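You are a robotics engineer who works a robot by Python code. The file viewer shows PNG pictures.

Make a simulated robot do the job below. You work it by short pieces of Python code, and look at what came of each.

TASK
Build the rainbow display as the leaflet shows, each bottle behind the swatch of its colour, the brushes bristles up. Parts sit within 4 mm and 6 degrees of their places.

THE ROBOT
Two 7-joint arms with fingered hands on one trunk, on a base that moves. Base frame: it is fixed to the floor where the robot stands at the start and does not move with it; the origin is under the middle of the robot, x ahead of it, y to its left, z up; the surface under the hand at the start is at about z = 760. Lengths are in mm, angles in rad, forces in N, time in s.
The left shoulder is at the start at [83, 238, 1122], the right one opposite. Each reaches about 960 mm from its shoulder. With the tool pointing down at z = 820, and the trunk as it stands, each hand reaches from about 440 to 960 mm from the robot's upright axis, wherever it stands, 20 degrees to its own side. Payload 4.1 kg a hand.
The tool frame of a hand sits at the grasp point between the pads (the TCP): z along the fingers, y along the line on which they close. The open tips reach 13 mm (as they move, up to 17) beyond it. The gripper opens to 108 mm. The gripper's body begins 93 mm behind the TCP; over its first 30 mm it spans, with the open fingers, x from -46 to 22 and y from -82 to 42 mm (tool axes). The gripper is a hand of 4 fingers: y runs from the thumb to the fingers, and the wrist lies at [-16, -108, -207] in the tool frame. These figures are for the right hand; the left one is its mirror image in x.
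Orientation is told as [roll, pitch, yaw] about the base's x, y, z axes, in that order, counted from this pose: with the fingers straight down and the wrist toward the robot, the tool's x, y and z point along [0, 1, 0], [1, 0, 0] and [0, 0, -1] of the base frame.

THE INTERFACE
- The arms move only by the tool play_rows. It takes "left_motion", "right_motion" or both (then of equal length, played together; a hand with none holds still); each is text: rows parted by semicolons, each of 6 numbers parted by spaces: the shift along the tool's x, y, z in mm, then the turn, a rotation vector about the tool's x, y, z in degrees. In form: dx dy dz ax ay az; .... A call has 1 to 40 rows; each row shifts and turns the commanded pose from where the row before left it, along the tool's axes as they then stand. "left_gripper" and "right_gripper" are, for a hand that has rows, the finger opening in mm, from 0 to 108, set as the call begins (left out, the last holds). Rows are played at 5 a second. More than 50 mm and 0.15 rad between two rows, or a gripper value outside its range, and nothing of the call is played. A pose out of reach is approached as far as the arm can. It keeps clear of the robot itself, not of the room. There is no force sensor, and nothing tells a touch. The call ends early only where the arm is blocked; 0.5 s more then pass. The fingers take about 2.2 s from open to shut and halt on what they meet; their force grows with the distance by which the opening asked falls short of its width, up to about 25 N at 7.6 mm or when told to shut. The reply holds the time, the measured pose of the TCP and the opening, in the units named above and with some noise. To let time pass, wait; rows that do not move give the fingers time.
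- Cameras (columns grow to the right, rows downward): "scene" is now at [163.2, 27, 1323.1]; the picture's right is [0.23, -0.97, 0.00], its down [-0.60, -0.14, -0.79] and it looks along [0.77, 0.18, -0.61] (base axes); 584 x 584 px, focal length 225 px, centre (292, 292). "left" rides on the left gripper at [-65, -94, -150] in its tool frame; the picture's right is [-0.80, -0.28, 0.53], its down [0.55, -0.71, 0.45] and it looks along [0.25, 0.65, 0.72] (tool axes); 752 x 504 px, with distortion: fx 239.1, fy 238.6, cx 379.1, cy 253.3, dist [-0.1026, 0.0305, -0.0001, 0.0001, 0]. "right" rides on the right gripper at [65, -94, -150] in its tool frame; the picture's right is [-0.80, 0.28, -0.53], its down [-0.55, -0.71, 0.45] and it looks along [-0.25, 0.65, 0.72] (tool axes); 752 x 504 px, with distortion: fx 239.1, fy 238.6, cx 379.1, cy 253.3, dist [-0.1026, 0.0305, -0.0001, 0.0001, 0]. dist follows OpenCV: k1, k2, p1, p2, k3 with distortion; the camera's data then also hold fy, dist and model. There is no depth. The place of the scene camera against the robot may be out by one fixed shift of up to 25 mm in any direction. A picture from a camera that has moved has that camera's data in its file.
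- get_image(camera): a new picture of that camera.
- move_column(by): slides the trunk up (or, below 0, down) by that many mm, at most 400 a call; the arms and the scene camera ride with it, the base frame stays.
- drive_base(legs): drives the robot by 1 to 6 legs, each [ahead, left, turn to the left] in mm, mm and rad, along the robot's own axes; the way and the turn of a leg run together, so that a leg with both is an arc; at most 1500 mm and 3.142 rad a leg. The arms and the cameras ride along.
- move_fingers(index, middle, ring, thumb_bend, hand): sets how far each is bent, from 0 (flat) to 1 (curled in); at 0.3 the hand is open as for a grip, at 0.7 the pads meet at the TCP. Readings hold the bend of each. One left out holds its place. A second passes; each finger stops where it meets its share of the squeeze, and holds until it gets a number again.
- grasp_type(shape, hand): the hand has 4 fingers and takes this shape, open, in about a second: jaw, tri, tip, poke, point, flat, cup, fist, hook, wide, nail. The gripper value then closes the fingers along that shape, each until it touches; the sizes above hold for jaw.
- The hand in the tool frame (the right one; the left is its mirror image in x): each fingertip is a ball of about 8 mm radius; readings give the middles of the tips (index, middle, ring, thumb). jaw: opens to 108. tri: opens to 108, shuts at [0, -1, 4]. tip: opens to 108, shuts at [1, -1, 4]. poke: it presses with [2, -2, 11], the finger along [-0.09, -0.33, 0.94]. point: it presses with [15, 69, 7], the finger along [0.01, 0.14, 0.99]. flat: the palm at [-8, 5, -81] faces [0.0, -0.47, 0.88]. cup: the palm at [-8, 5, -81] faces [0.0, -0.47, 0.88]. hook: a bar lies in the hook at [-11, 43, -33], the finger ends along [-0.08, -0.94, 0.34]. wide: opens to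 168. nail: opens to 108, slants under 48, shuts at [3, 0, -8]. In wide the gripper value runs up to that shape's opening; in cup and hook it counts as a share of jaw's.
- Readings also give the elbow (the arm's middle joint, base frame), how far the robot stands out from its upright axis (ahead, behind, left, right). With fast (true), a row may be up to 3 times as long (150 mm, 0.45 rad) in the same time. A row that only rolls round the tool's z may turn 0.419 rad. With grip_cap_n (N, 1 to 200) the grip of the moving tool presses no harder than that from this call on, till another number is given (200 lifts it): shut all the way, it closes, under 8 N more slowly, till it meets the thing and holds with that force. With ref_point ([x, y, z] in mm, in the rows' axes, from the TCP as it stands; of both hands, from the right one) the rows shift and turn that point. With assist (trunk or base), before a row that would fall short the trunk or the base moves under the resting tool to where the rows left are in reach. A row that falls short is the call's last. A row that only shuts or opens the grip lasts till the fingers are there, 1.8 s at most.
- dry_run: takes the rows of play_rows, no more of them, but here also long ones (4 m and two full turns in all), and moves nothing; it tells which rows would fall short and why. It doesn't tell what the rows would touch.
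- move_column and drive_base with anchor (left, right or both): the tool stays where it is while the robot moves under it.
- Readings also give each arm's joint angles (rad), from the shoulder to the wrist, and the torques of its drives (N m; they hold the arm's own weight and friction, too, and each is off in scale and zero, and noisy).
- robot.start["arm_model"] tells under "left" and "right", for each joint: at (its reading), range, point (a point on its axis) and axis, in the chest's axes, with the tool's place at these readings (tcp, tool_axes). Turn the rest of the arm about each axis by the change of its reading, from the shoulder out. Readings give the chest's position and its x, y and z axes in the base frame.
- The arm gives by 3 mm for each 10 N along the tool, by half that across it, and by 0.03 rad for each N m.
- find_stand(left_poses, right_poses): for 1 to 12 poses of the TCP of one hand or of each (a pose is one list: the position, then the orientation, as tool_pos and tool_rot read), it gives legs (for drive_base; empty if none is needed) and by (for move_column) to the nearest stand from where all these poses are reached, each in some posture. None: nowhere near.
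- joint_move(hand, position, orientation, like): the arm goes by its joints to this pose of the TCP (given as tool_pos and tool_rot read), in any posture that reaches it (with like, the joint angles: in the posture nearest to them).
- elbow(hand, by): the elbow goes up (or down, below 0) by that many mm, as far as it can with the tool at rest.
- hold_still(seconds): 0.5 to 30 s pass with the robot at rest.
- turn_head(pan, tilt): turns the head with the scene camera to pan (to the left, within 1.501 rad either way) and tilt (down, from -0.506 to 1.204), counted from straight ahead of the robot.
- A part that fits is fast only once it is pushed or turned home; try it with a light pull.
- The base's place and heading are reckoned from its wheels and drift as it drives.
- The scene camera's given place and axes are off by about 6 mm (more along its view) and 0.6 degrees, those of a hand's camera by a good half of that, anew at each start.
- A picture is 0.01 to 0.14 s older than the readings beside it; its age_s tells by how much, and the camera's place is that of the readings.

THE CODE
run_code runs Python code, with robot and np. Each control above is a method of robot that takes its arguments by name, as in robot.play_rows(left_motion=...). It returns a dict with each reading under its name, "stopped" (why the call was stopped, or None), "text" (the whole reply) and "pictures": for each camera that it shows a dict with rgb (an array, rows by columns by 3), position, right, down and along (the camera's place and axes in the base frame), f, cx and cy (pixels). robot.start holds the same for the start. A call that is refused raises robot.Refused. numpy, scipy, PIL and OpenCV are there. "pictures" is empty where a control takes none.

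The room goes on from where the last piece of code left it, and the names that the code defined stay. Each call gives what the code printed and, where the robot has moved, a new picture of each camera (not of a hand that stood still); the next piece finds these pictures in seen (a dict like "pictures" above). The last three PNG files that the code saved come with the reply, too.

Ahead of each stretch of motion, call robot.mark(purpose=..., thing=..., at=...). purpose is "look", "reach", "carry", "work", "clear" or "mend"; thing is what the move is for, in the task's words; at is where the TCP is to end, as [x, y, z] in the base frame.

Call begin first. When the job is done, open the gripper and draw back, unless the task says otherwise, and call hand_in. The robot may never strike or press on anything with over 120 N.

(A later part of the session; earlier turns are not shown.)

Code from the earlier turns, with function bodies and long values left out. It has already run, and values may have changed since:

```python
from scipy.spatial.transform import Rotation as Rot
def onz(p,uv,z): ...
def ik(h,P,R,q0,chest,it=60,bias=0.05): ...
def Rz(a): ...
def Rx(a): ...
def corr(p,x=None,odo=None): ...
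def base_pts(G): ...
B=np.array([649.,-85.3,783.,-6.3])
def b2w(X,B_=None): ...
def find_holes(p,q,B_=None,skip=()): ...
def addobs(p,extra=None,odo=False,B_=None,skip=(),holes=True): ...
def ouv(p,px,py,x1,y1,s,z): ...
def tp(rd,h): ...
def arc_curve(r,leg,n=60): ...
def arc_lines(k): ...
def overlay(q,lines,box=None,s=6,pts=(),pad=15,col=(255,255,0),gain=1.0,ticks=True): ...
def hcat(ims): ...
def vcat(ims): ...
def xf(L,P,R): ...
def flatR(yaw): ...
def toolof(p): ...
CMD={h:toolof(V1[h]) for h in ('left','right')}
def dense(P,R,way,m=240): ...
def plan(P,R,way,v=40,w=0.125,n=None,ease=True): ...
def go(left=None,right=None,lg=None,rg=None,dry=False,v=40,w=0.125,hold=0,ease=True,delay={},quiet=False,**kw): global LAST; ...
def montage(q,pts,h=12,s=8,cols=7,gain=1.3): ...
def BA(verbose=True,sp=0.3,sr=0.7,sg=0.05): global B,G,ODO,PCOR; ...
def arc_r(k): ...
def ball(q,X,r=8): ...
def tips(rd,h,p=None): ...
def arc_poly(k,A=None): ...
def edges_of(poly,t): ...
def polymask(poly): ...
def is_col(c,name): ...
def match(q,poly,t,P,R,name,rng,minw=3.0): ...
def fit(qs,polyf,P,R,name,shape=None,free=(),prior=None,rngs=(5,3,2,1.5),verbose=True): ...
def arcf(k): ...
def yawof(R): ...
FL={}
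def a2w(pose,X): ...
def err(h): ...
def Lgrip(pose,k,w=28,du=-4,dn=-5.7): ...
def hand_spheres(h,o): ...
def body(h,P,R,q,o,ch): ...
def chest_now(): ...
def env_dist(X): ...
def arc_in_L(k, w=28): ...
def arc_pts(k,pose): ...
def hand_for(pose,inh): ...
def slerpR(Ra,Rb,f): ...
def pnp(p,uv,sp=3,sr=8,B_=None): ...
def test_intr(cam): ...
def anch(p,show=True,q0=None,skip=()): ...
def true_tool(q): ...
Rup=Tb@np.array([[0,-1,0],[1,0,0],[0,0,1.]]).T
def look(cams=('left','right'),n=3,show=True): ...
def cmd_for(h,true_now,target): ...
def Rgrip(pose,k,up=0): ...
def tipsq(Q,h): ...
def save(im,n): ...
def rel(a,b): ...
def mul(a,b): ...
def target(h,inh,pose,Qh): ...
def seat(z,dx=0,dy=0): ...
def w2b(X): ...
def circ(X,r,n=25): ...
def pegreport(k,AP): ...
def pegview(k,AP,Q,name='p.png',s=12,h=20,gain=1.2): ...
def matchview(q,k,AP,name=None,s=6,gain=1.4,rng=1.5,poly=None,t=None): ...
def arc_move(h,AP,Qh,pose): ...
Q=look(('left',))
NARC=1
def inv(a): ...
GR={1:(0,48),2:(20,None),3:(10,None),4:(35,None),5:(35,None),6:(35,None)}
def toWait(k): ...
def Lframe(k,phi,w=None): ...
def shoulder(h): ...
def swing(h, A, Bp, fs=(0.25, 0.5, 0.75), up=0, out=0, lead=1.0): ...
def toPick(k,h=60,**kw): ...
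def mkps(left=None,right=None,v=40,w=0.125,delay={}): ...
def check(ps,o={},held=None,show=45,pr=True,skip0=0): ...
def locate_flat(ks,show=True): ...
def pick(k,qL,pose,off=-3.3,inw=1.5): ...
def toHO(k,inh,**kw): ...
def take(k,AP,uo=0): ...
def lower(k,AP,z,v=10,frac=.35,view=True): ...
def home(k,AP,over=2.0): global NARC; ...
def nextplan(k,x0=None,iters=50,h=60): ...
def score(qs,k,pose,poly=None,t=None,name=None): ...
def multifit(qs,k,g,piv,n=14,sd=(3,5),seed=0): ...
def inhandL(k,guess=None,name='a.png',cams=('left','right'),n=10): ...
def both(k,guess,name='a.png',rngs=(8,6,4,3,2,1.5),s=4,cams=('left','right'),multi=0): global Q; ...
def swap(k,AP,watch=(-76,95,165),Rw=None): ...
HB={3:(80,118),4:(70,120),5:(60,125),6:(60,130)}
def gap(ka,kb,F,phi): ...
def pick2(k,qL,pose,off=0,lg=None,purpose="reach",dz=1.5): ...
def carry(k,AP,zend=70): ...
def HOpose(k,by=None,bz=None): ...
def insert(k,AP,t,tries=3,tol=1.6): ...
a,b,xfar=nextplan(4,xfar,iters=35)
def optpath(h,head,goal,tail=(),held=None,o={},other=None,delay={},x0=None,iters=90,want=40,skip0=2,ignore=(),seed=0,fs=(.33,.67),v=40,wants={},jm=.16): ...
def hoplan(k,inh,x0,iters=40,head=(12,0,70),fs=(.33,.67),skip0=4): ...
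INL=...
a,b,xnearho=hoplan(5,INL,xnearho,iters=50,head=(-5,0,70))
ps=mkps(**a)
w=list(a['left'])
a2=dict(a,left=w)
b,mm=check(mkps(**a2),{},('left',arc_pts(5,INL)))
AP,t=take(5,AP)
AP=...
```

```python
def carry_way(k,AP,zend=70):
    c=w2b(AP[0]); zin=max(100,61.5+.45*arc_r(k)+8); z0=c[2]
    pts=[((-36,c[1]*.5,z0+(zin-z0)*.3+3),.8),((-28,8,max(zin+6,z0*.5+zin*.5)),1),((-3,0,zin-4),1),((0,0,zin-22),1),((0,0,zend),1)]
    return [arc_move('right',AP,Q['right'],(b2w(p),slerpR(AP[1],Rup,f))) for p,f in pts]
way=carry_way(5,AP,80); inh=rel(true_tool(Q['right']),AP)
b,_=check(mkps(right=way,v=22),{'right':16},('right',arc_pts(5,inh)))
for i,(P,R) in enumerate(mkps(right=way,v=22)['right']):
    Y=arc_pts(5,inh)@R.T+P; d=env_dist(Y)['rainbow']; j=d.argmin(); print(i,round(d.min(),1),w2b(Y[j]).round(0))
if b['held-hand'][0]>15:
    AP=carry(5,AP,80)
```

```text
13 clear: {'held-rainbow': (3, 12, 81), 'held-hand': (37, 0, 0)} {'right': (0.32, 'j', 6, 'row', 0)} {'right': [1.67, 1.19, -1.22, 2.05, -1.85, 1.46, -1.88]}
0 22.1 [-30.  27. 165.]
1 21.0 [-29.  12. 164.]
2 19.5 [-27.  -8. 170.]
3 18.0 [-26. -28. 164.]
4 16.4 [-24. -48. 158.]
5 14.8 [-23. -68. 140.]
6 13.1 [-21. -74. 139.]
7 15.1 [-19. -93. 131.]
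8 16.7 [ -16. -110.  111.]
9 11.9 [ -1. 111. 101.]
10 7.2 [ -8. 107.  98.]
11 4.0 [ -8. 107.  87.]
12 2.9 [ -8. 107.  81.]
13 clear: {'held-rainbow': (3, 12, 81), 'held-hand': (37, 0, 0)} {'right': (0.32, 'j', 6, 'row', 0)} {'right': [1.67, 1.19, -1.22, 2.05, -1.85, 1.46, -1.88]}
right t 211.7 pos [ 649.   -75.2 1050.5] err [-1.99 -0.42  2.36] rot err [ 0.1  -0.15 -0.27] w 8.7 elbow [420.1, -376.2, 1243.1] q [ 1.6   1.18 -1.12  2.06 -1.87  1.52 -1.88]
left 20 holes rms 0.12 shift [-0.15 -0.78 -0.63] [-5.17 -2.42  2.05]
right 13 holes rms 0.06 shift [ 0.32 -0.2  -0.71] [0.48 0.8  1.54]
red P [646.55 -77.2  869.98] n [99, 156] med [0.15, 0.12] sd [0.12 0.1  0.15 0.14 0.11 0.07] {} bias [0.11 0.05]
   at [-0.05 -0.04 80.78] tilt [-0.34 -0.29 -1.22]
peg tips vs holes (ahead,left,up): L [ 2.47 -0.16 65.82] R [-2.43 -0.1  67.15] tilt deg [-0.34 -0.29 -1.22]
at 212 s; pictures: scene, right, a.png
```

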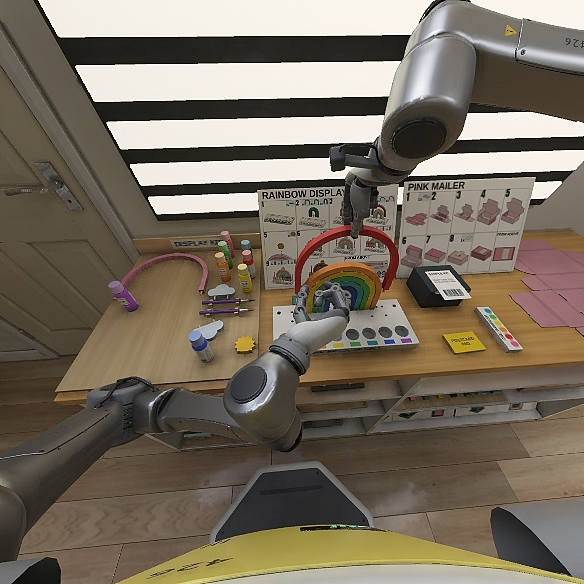

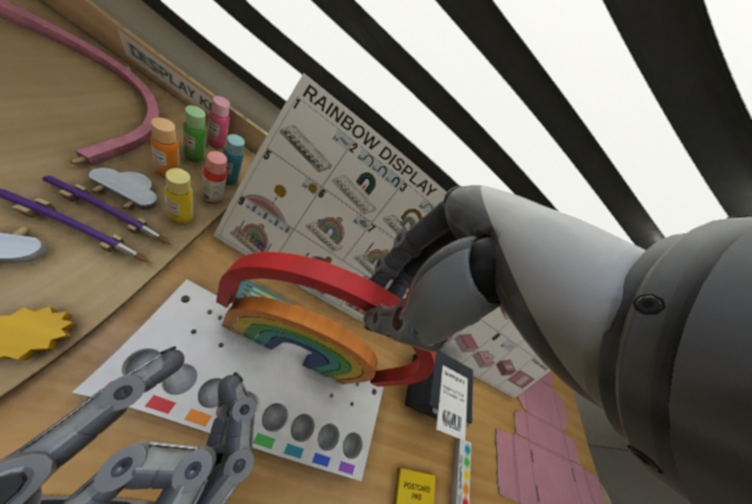

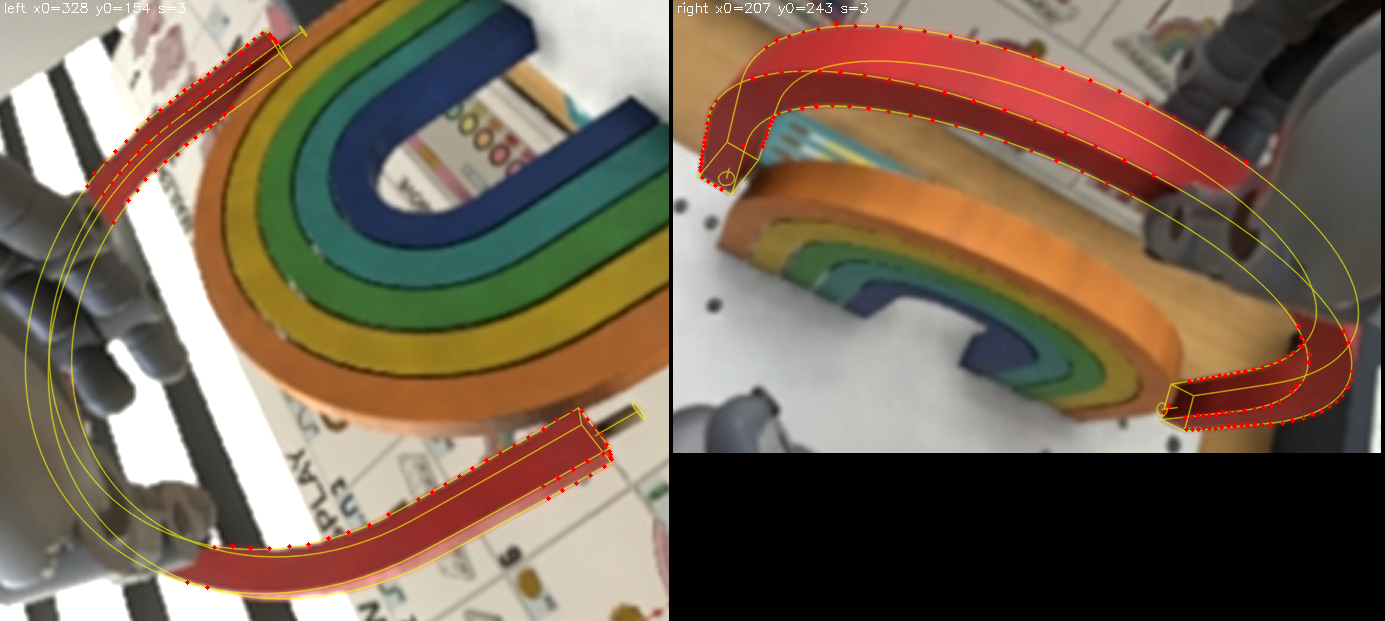

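```python
AP,t=lower(5,AP,17.5)
```

```text
right t 214.1 pos [650.6 -75.5 985.7] err [-1.18  0.34  0.84] rot err [-0.01 -0.2  -0.16] w 8.6 elbow [424.1, -383.1, 1212.3] q [ 1.5   1.16 -1.16  2.11 -1.99  1.45 -1.84]
[22.62, 5.33, 10.39, -0.51, -0.09, -0.38, -0.07]
left 20 holes rms 0.12 shift [-0.1  -0.79 -0.66] [-5.13 -2.58  2.  ]
right 14 holes rms 0.08 shift [0.41 0.14 0.4 ] [1.67 1.08 2.  ]
red P [647.55 -75.64 806.27] n [124, 95] med [0.23, 0.17] sd [0.24 0.15 0.16 0.22 0.15 0.11] {} bias [-0.01 -0.  ]
   at [ 0.76  1.62 17.07] tilt [ 0.68 -0.11  2.26]
peg tips vs holes (ahead,left,up): L [-3.76  1.69  4.12] R [5.32 1.89 1.42] tilt deg [ 0.68 -0.11  2.26]
at 214 s; pictures: scene, right, p.png
```

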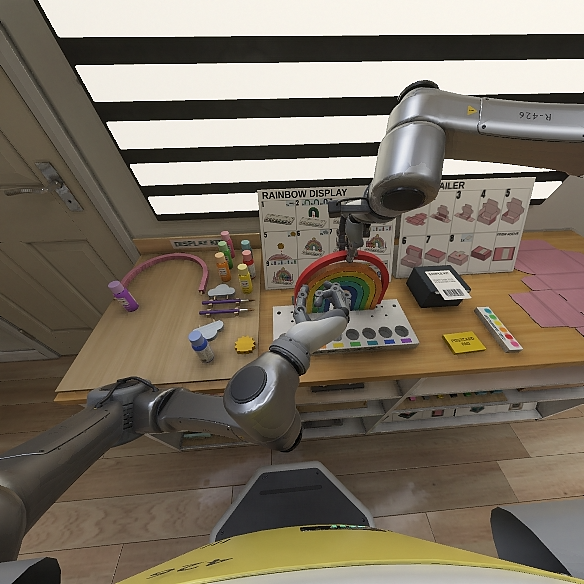

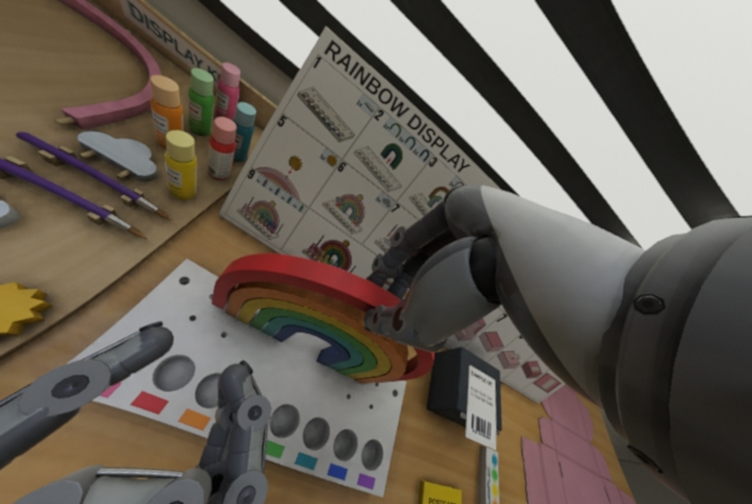

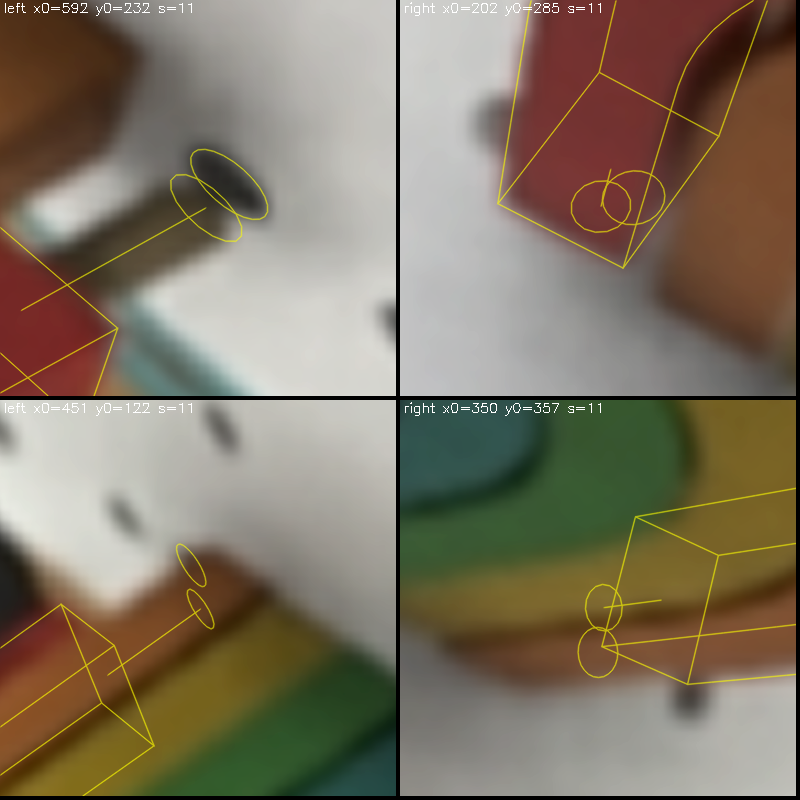

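```python
AP,t,ok=insert(5,AP,t); print(ok)
```

```text
right t 215.2 pos [650.7 -75.2 982.6] err [-0.72  0.24 -1.04] rot err [-0.03 -0.18 -0.03] w 8.8 elbow [429.6, -381.7, 1211.8] q [ 1.51  1.14 -1.17  2.11 -1.99  1.49 -1.8 ]
[22.51, 5.1, 11.0, -0.17, -0.24, -0.33, 0.06]
left 19 holes rms 0.12 shift [-0.05 -0.73 -0.69] [-5.16 -2.63  1.87]
right 13 holes rms 0.05 shift [ 0.34 -0.21 -0.06] [-0.78  1.33  2.87]
red P [645.71 -77.7  804.88] n [134, 116] med [0.23, 0.16] sd [0.21 0.15 0.15 0.22 0.14 0.1 ] {} bias [-0.   -0.11]
   at [-0.84 -0.64 15.68] tilt [-0.2   0.25  0.09]
peg tips vs holes (ahead,left,up): L [-1.09 -0.69  0.98] R [-0.71 -0.69  1.78] tilt deg [-0.2   0.25  0.09]
right t 216.7 pos [649.7 -73.6 979.5] err [-1.79  1.82  1.02] rot err [-0.2   0.09  0.06] w 10.1 elbow [430.7, -379.2, 1210.5] q [ 1.5   1.14 -1.17  2.11 -2.    1.48 -1.81]
[19.1, 6.16, 7.95, 0.22, 0.14, 0.09, -0.05]
left 19 holes rms 0.11 shift [-0.02 -0.74 -0.62] [-5.01 -2.68  1.8 ]
right 13 holes rms 0.07 shift [-0.26  0.47  0.21] [ 0.91 -0.5   0.23]
red P [643.76 -77.53 803.37] n [149, 126] med [0.15, 0.13] sd [0.17 0.11 0.12 0.18 0.13 0.08] {} bias [ 0.04 -0.07]
   at [-2.79 -0.7  14.17] tilt [-0.13  0.91 -2.05]
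peg tips vs holes (ahead,left,up): L [ 1.08 -0.8  -0.43] R [-7.12 -0.65  0.18] tilt deg [-0.13  0.91 -2.05]
False
at 217 s; pictures: scene, right, p.png
```

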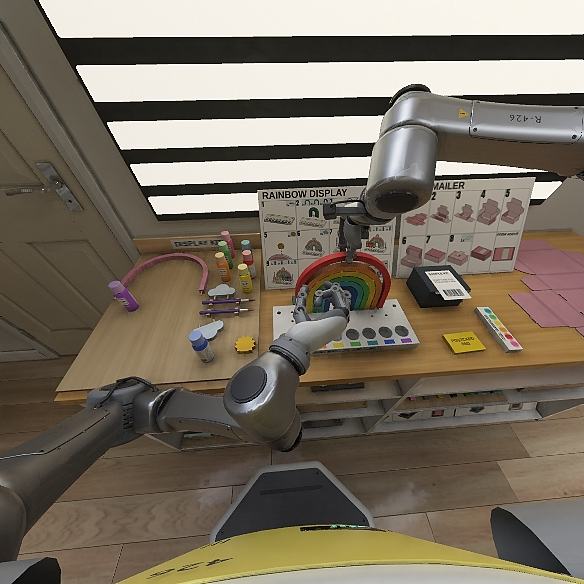

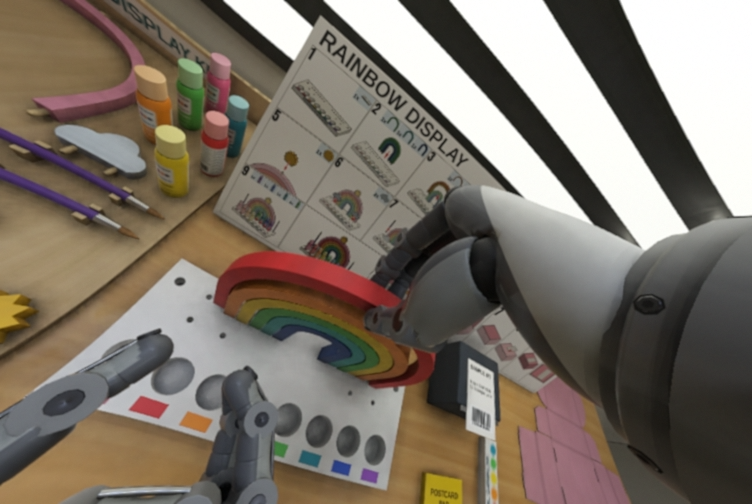

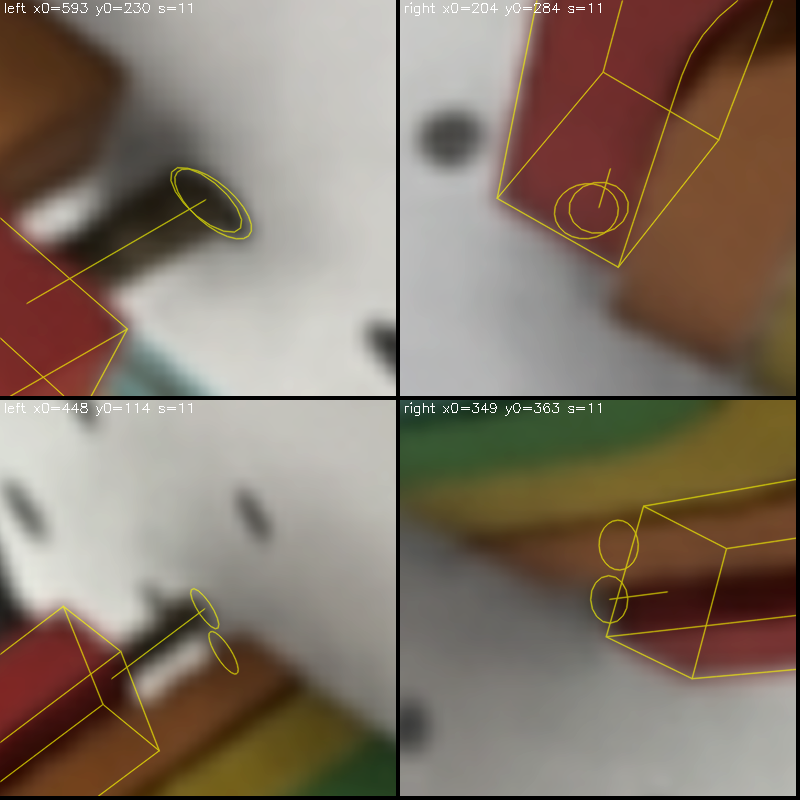

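```python
robot.mark(purpose="mend",thing="red arc",at=Rgrip(seat(0),5)[0].tolist())
def seatr(z,roll=0,dx=0,dy=0):
    Rb=Rz(B[3]); R=Rb@Rx(roll)@Rb.T@Rup
    return b2w([dx,dy,z-14.3])+R@[0,0,14.3],R
print(Rz(90).round(2),Rx(90).round(2),B)
Rb=Rz(B[3])
AU=(b2w([-0.4,-0.3,11.2]),Rb@Rot.from_euler('z',-2.05,degrees=True).as_matrix()@Rb.T@Rup)   # estimate when unloaded
inh=rel(CMD['right'],AU)
way=[hand_for(seatr(16.2,-.5),inh),hand_for(seatr(14.6,-.7),inh)]
for p in (seatr(16.2,-.5),seatr(14.6,-.7)): pegreport(5,p)
print([ (w[0]-CMD['right'][0]).round(1) for w in way])
```

```text
[[ 0. -1.  0.]
 [ 1.  0.  0.]
 [ 0.  0.  1.]] [[ 1.  0.  0.]
 [ 0.  0. -1.]
 [ 0.  1.  0.]] [646.61 -77.16 789.2   -6.65]
peg tips vs holes (ahead,left,up): L [ 0.  -0.   0.9] R [0.  0.  2.9] tilt deg [-0.5  0.   0. ]
peg tips vs holes (ahead,left,up): L [-0.   -0.01 -1.1 ] R [0.   0.01 1.7 ] tilt deg [-0.7 -0.  -0. ]
[array([0.6, 2.1, 5. ]), array([0.6, 2.8, 3.4])]
at 217 s; pictures: none, as the robot has not moved
```

```python
def step_to(k,way,AP,v=3,view=True):
    inh=rel(true_tool(Q['right']),AP)
    r=go(right=way,v=v); print(r['right_joint torques'],r['right_fingertips'])
    AP=both(k,lambda Q: mul(true_tool(Q['right']),inh),None,rngs=(4,3,2,1.5)); t=pegreport(k,AP)
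    if view: pegview(k,AP,Q,h=18,s=11)
    return AP,t
AP,t=step_to(5,way,AP,v=3)
```

```text
right t 218.2 pos [652.9 -71.6 982.2] err [0.78 1.05 0.36] rot err [ 0.01 -0.23 -0.1 ] w 10.0 elbow [429.7, -378.6, 1209.3] q [ 1.5   1.14 -1.17  2.11 -2.    1.47 -1.83]
[21.78, 6.1, 10.39, -0.16, -0.13, -0.19, 0.19] [[8.1, 10.5, 3.3], [-8.6, 11.0, 3.6], [-26.5, -4.8, -71.0], [0.5, -17.0, 2.8]]
left 19 holes rms 0.12 shift [-0.07 -0.77 -0.69] [-5.07 -2.68  1.94]
right 13 holes rms 0.08 shift [ 0.33  0.23 -0.04] [1.56 1.19 0.47]
red P [646.54 -77.77 803.12] n [131, 111] med [0.19, 0.16] sd [0.2  0.12 0.12 0.18 0.14 0.09] {} bias [-0.05 -0.2 ]
   at [ 0.   -0.61 13.93] tilt [-0.89  0.37 -0.59]
peg tips vs holes (ahead,left,up): L [ 1.09 -0.85 -2.16] R [-1.27 -0.81  1.42] tilt deg [-0.89  0.37 -0.59]
at 218 s; pictures: scene, p.png
```

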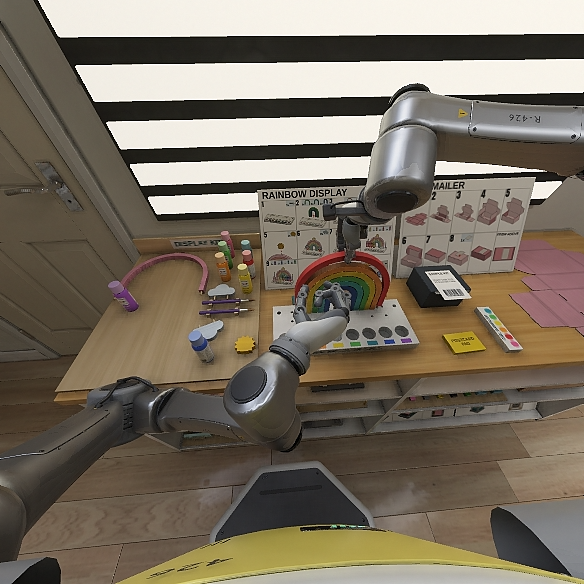

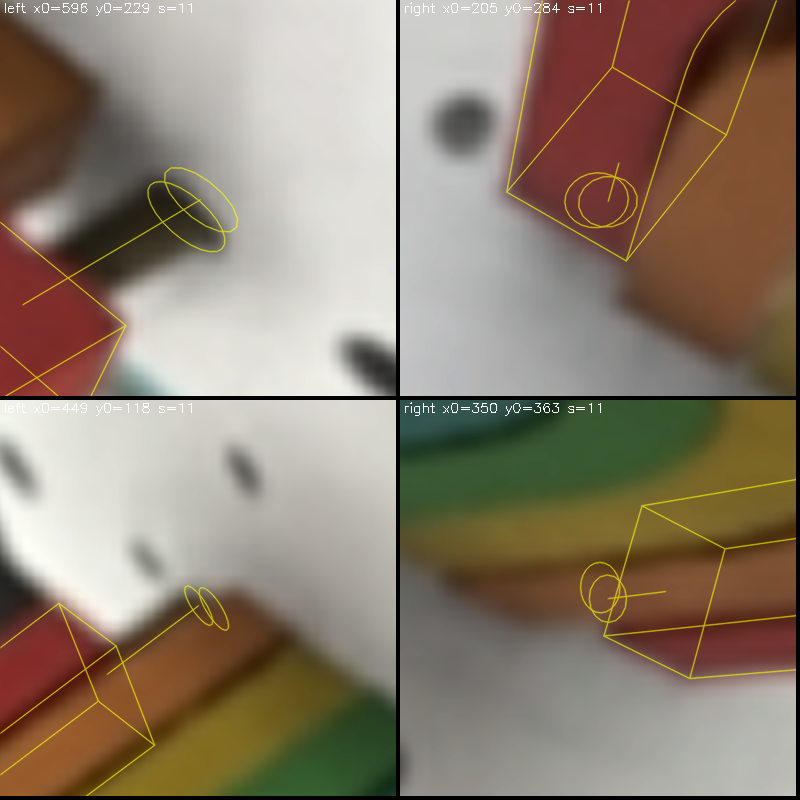

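```python
robot.mark(purpose="work",thing="red arc",at=Rgrip(seat(0),5)[0].tolist())
way=[arc_move('right',AP,Q['right'],seatr(13.4,-.7,.2,-.2)),arc_move('right',AP,Q['right'],seatr(10,-.2,.2,-.2))]
AP,t=step_to(5,way,AP,v=2.2)
```

```text
right t 219.7 pos [650.3 -74.6 977.6] err [-0.65 -0.44 -0.39] rot err [ 0.02 -0.14 -0.23] w 10.1 elbow [429.0, -381.4, 1207.0] q [ 1.49  1.15 -1.17  2.12 -2.01  1.45 -1.83]
[21.56, 5.83, 10.42, -0.62, -0.17, -0.26, -0.01] [[8.1, 10.5, 3.3], [-8.6, 11.0, 3.6], [-26.5, -4.8, -71.0], [0.5, -17.0, 2.8]]
left 19 holes rms 0.11 shift [-0.04 -0.75 -0.72] [-5.19 -2.82  2.  ]
right 13 holes rms 0.06 shift [-0.27 -0.32  0.5 ] [0.17 0.66 1.43]
red P [647.03 -77.9  799.17] n [118, 112] med [0.17, 0.15] sd [0.2  0.11 0.12 0.14 0.13 0.09] {} bias [ 0.02 -0.18]
   at [ 0.5  -0.69  9.97] tilt [-0.49 -0.2  -0.2 ]
peg tips vs holes (ahead,left,up): L [ 0.95 -0.81 -5.31] R [ 0.14 -0.81 -3.36] tilt deg [-0.49 -0.2  -0.2 ]
at 220 s; pictures: scene, right, p.png
```

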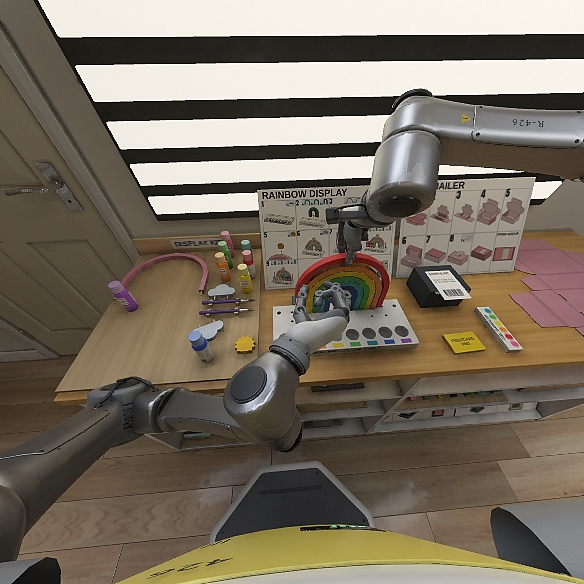

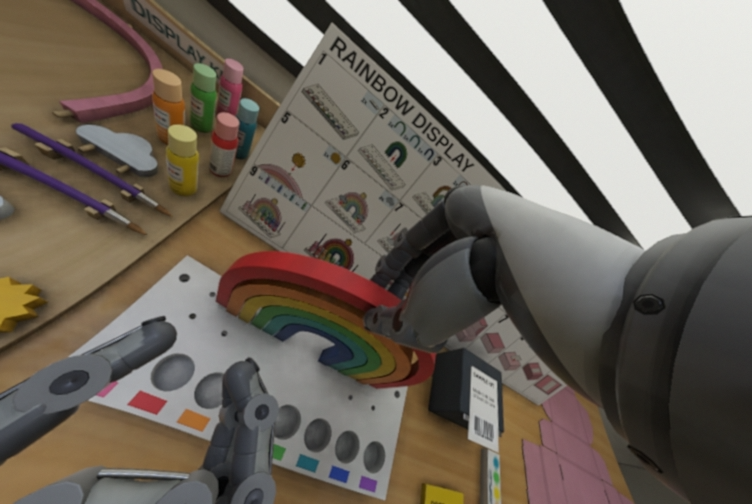

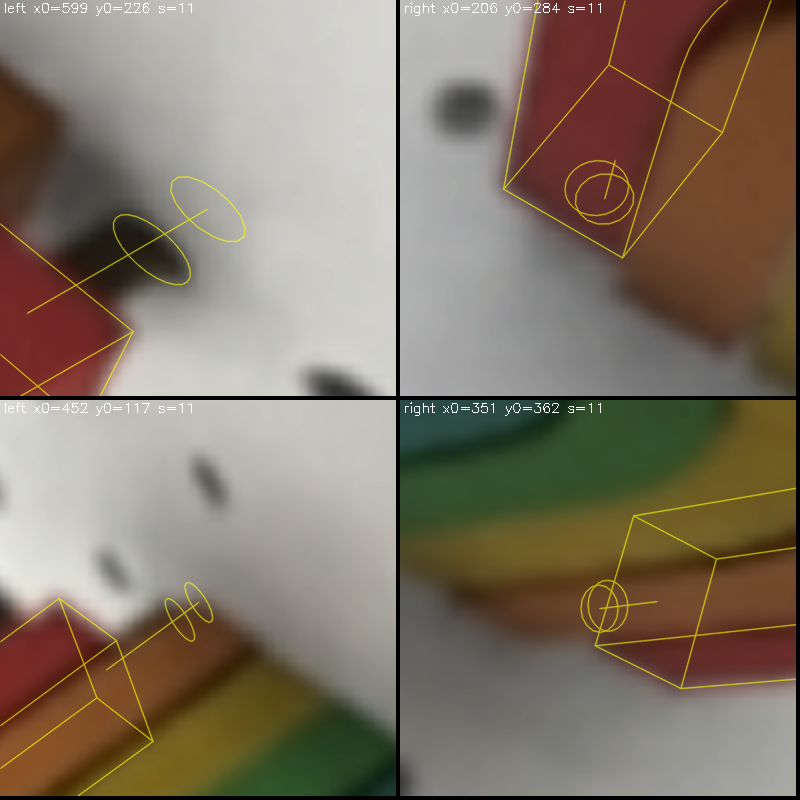

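```python
AP=home(5,AP); print(NARC)
```

```text
right t 221.0 pos [649.6 -75.2 966.8] err [-1.35 -1.04  0.38] rot err [ 0.12 -0.27 -0.22] w 9.8 elbow [430.6, -381.1, 1201.3] q [ 1.47  1.15 -1.18  2.13 -2.04  1.44 -1.82]
[19.95, 5.49, 8.98, -0.09, 0.48, -0.37, 0.03]
left 18 holes rms 0.12 shift [-0.21 -0.75 -0.61] [-5.13 -2.63  2.14]
right 13 holes rms 0.06 shift [-0.43  0.71 -0.76] [-0.55  0.45  0.91]
red P [646.67 -76.72 789.75] n [120, 113] med [0.16, 0.12] sd [0.18 0.1  0.13 0.13 0.11 0.08] {} bias [-0.06  0.01]
   at [0.01 0.44 0.55] tilt [-0.05 -0.01 -0.13]
peg tips vs holes (ahead,left,up): L [  0.28   0.43 -13.86] R [ -0.26   0.43 -13.64] tilt deg [-0.05 -0.01 -0.13]
left 18 holes rms 0.12 shift [-0.05 -0.74 -0.71] [-5.17 -2.7   2.18]
right 13 holes rms 0.05 shift [ 0.04  0.84 -0.51] [ 0.21 -0.42  1.63]
red P [646.5  -76.65 789.78] n [119, 114] med [0.16, 0.1] sd [0.18 0.1  0.14 0.13 0.11 0.08] {} bias [-0.02  0.08]
   at [-0.17  0.5   0.58] tilt [-0.05 -0.21 -0.12]
peg tips vs holes (ahead,left,up): L [  0.12   0.48 -13.81] R [ -0.36   0.48 -13.63] tilt deg [-0.05 -0.21 -0.12]
6
at 223 s; pictures: scene, right, a.png
```

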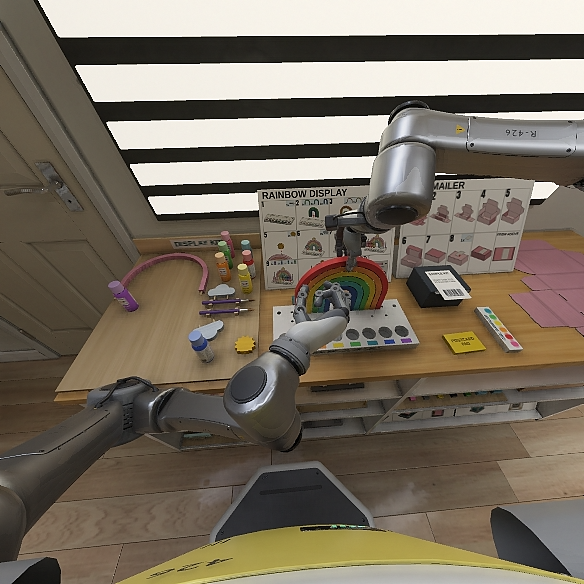

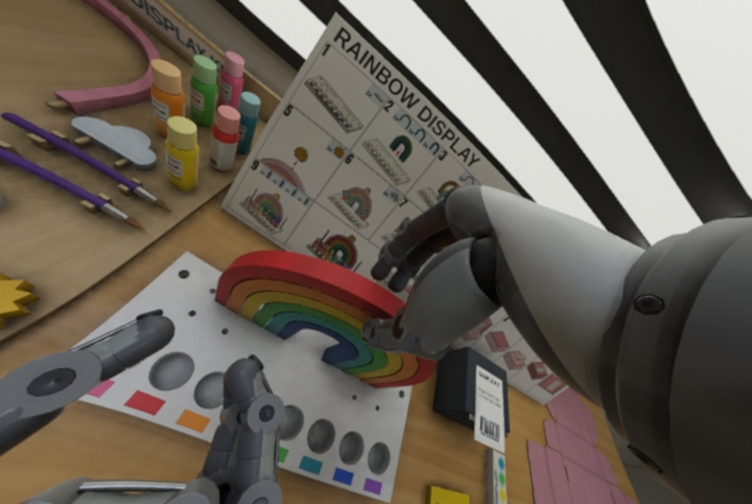

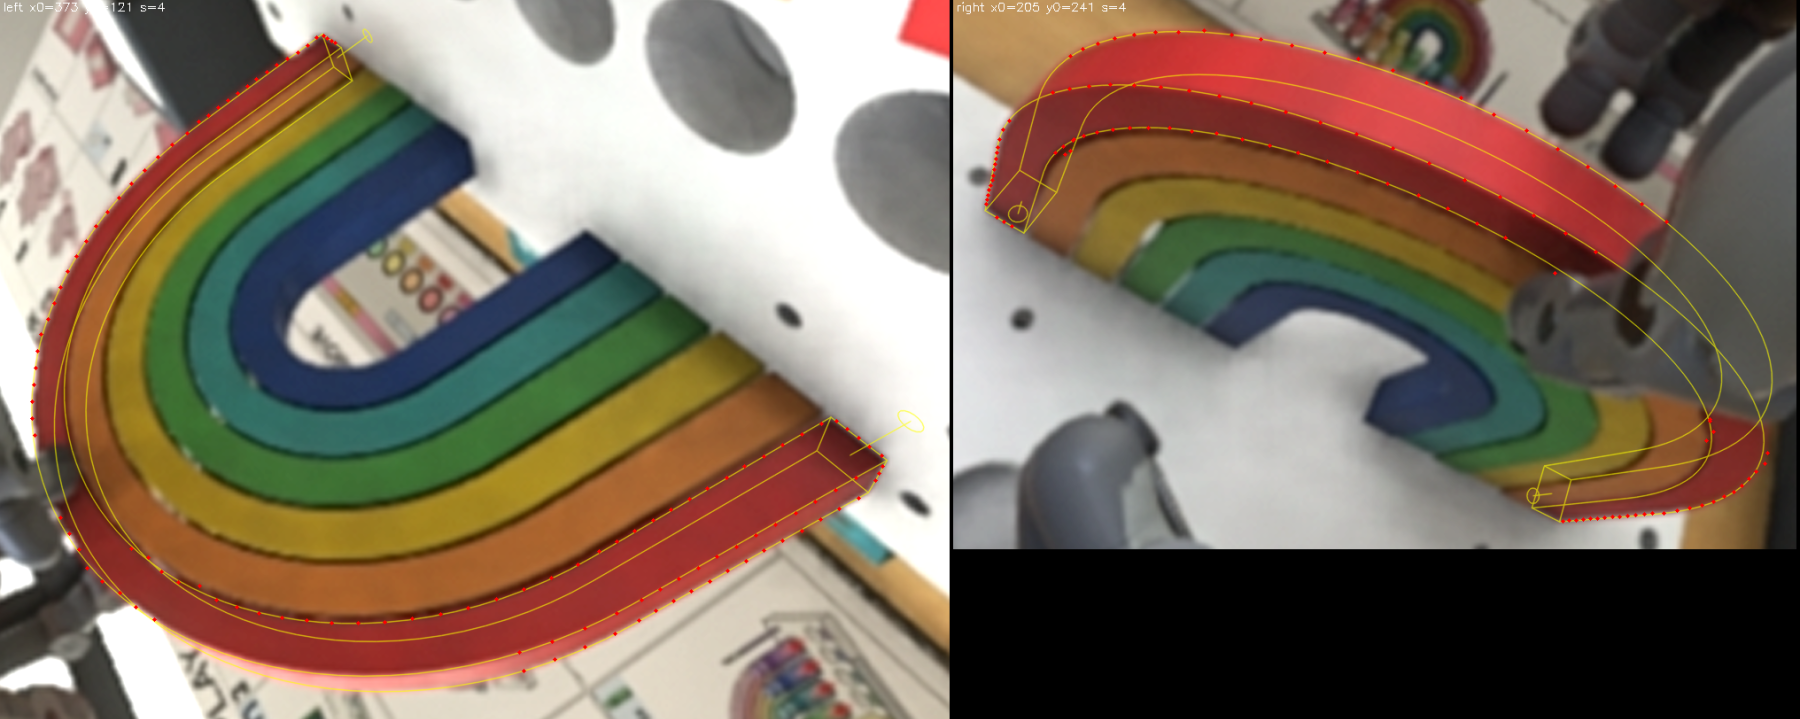

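```python
print(FL[6][0],yawof(FL[6][1]),mul(FL[6],Lframe(6,*GR[6]))[0])
a,b,xfar=nextplan(6,xfar,iters=60)
G_=mul(FL[6],Lframe(6,*GR[6]))
ch=chest_now(); q,ep,er=ik('left',G_[0],G_[1],np.array([0.3,0.1,0,1.2,0,0,0.]),ch,200,0.01); print(q,ep,er)
X,r_=body('left',G_[0],G_[1],q,28,ch); print({k:round((d-r_).min()) for k,d in env_dist(X).items()})
```

```text
[822.55 445.06 777.92] -6.5729639065934675 [977.11 345.94 785.42]
x [36.0, 34.0, 13.0, -20.0, -25.0, -19.0, 16.0, 5.0] cost 65.2
23 clear: {'left-blue': (40, 7, 24), 'left-orange': (40, 16, 0), 'left-green': (41, 17, 0), 'left-table': (27, 2, 32), 'left-rainbow': (40, 4, 0), 'right-rainbow': (16, 2, 15)} {'left': (0.16, 'j', 4, 'row', 4), 'right': (0.36, 'j', 6, 'row', 19)} {'left': [1.06, 0.72, -0.67, 1.06, 1.29, -1.12, -0.31], 'right': [2.02, 0.83, -1.2, 1.76, -1.62, 1.64, -1.76]}
23 rows: every row is in reach
[ 1.03  0.67 -0.74  0.96  1.32 -1.01 -0.38] 7.0469312721878916e-06 5.9454073354353624e-08
{'purple': 75, 'blue': 173, 'orange': 102, 'green': 83, 'pink': 60, 'teal': 149, 'red': 174, 'yellow': 174, 'table': 4, 'base': 320, 'blackbox': 677, 'leaflet': 208, 'rainbow': 360}
at 223 s; pictures: scene
```

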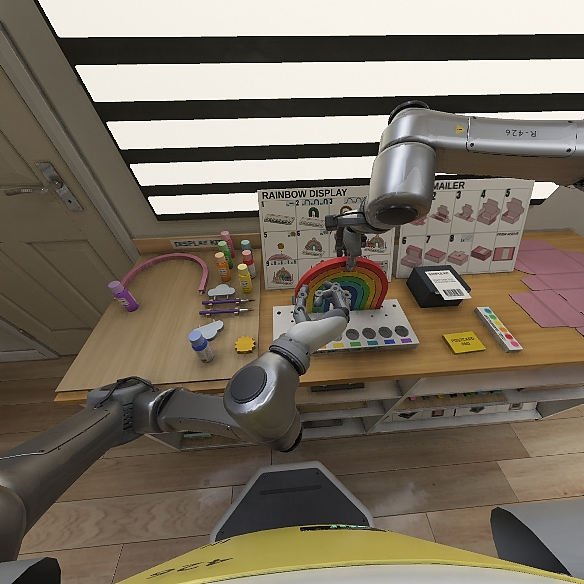

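```python
robot.mark(purpose="reach",thing="pink arc",at=G_[0].tolist())
r=go(**a,lg=27)
qL,F=locate_flat([6])
```

```text
left t 228.3 pos [973.5 347.  847.7] err [-0.76 -1.75  2.28] rot err [-0.04 -0.2  -0.  ] w 27.8 elbow [570.0, 519.1, 1012.5] q [ 1.02  0.72 -0.62  1.13  1.24 -1.15 -0.28]
right t 228.3 pos [ 628.9   90.5 1180.5] err [-0.17 -1.28 -0.2 ] rot err [ 0.16 -0.13 -0.11] w 33.4 elbow [485.3, -237.8, 1330.1] q [ 1.94  0.81 -1.06  1.78 -1.68  1.75 -1.76]
pink P [819.61 446.25 774.4 ] n [128] med [0.18] sd [0.4  0.33 1.11 0.6  0.95 0.23] {} bias [0.25]
    moved [-2.95  1.19 -3.52] -6.3271512814226645
at 228 s; pictures: scene, right, left, a.png
```

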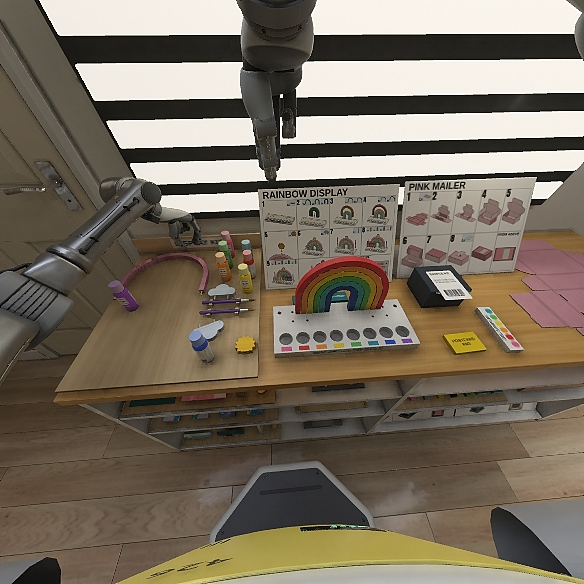

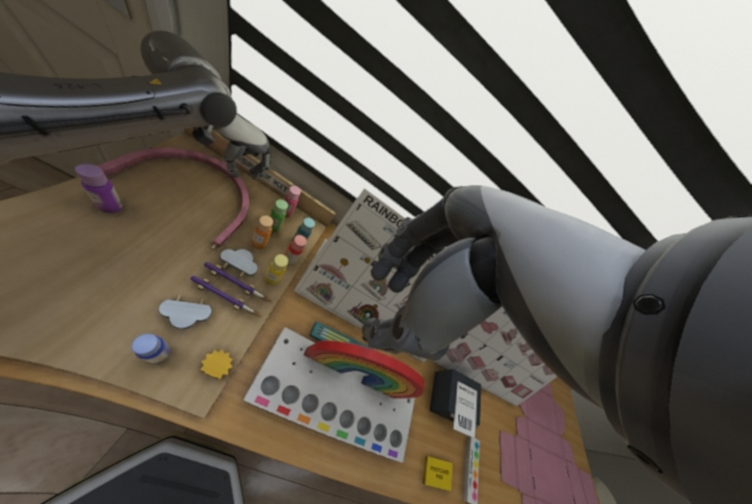

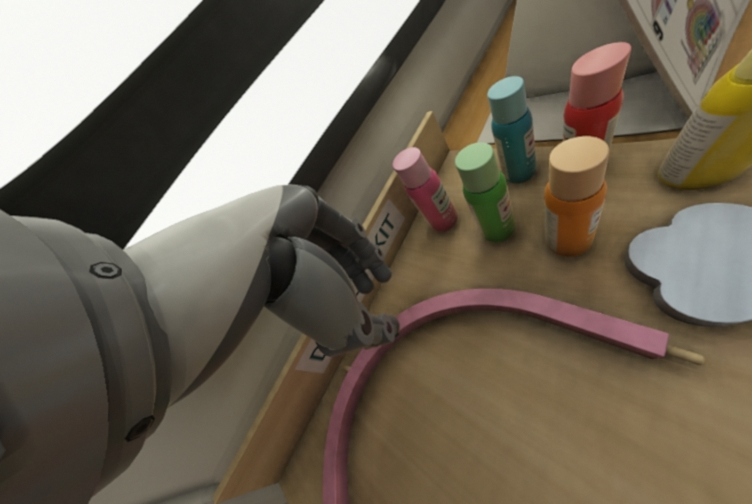

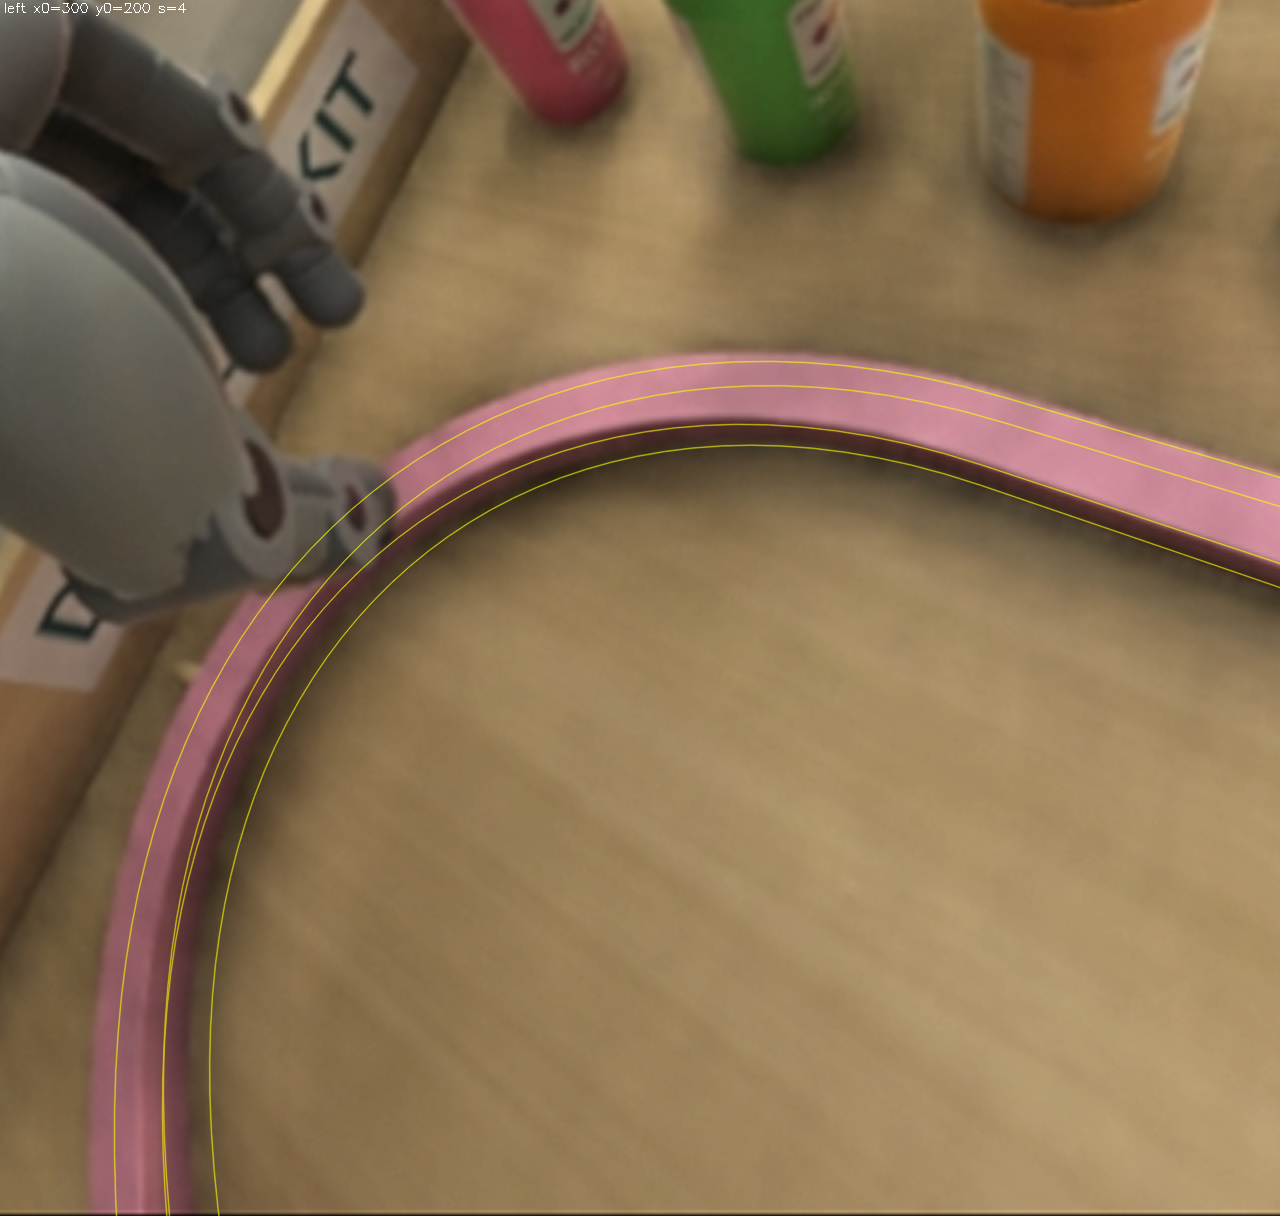

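```python
for pr in ([10,10,3,.3,.3,5],[10,10,10,.02,.02,5],[10,10,10,5,5,5]):
    P,R,A=fit([qL],arcf(6),*FL[6],'pink',prior=pr,rngs=(6,4,3,2,1.5))
    print(pr,P,np.degrees(Rot.from_matrix(R@FL[6][1].T).as_rotvec()),mul((P,R),Lframe(6,*GR[6]))[0])
save(overlay(qL,xf(arc_lines(6),P,R),box=(300,200,720,504),s=4,gain=1.4),'a.png')
for uv in [(418,205),(395,250),(372,297),(340,365),(310,420)]: print(uv,onz(qL,np.array(uv),770))
```

```text
pink P [819.61 446.25 774.4 ] n [128] med [0.18] sd [0.4  0.33 1.11 0.6  0.95 0.23] {} bias [0.25]
[10, 10, 3, 0.3, 0.3, 5] [819.61 446.25 774.4 ] [-0.98 -2.87  0.23] [973.95 347.96 791.33]
pink P [822.47 447.15 779.01] n [115] med [0.2] sd [0.23 0.1  0.35 0.05 0.05 0.18] {} bias [-0.21]
[10, 10, 10, 0.02, 0.02, 5] [822.47 447.15 779.01] [-0.   -0.   -0.19] [976.7  347.53 786.52]
pink P [819.47 446.18 774.07] n [128] med [0.2] sd [0.38 0.32 1.11 0.61 0.95 0.23] {} bias [0.29]
[10, 10, 10, 5, 5, 5] [819.47 446.18 774.07] [-1.07 -3.05  0.27] [973.83 348.03 791.64]
(418, 205) [1028.86  204.84  770.  ]
(395, 250) [1036.7   273.91  770.  ]
(372, 297) [1042.48  339.1   770.  ]
(340, 365) [1048.08  425.09  770.  ]
(310, 420) [1057.78  493.68  770.  ]
at 228 s; pictures: a.png
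```

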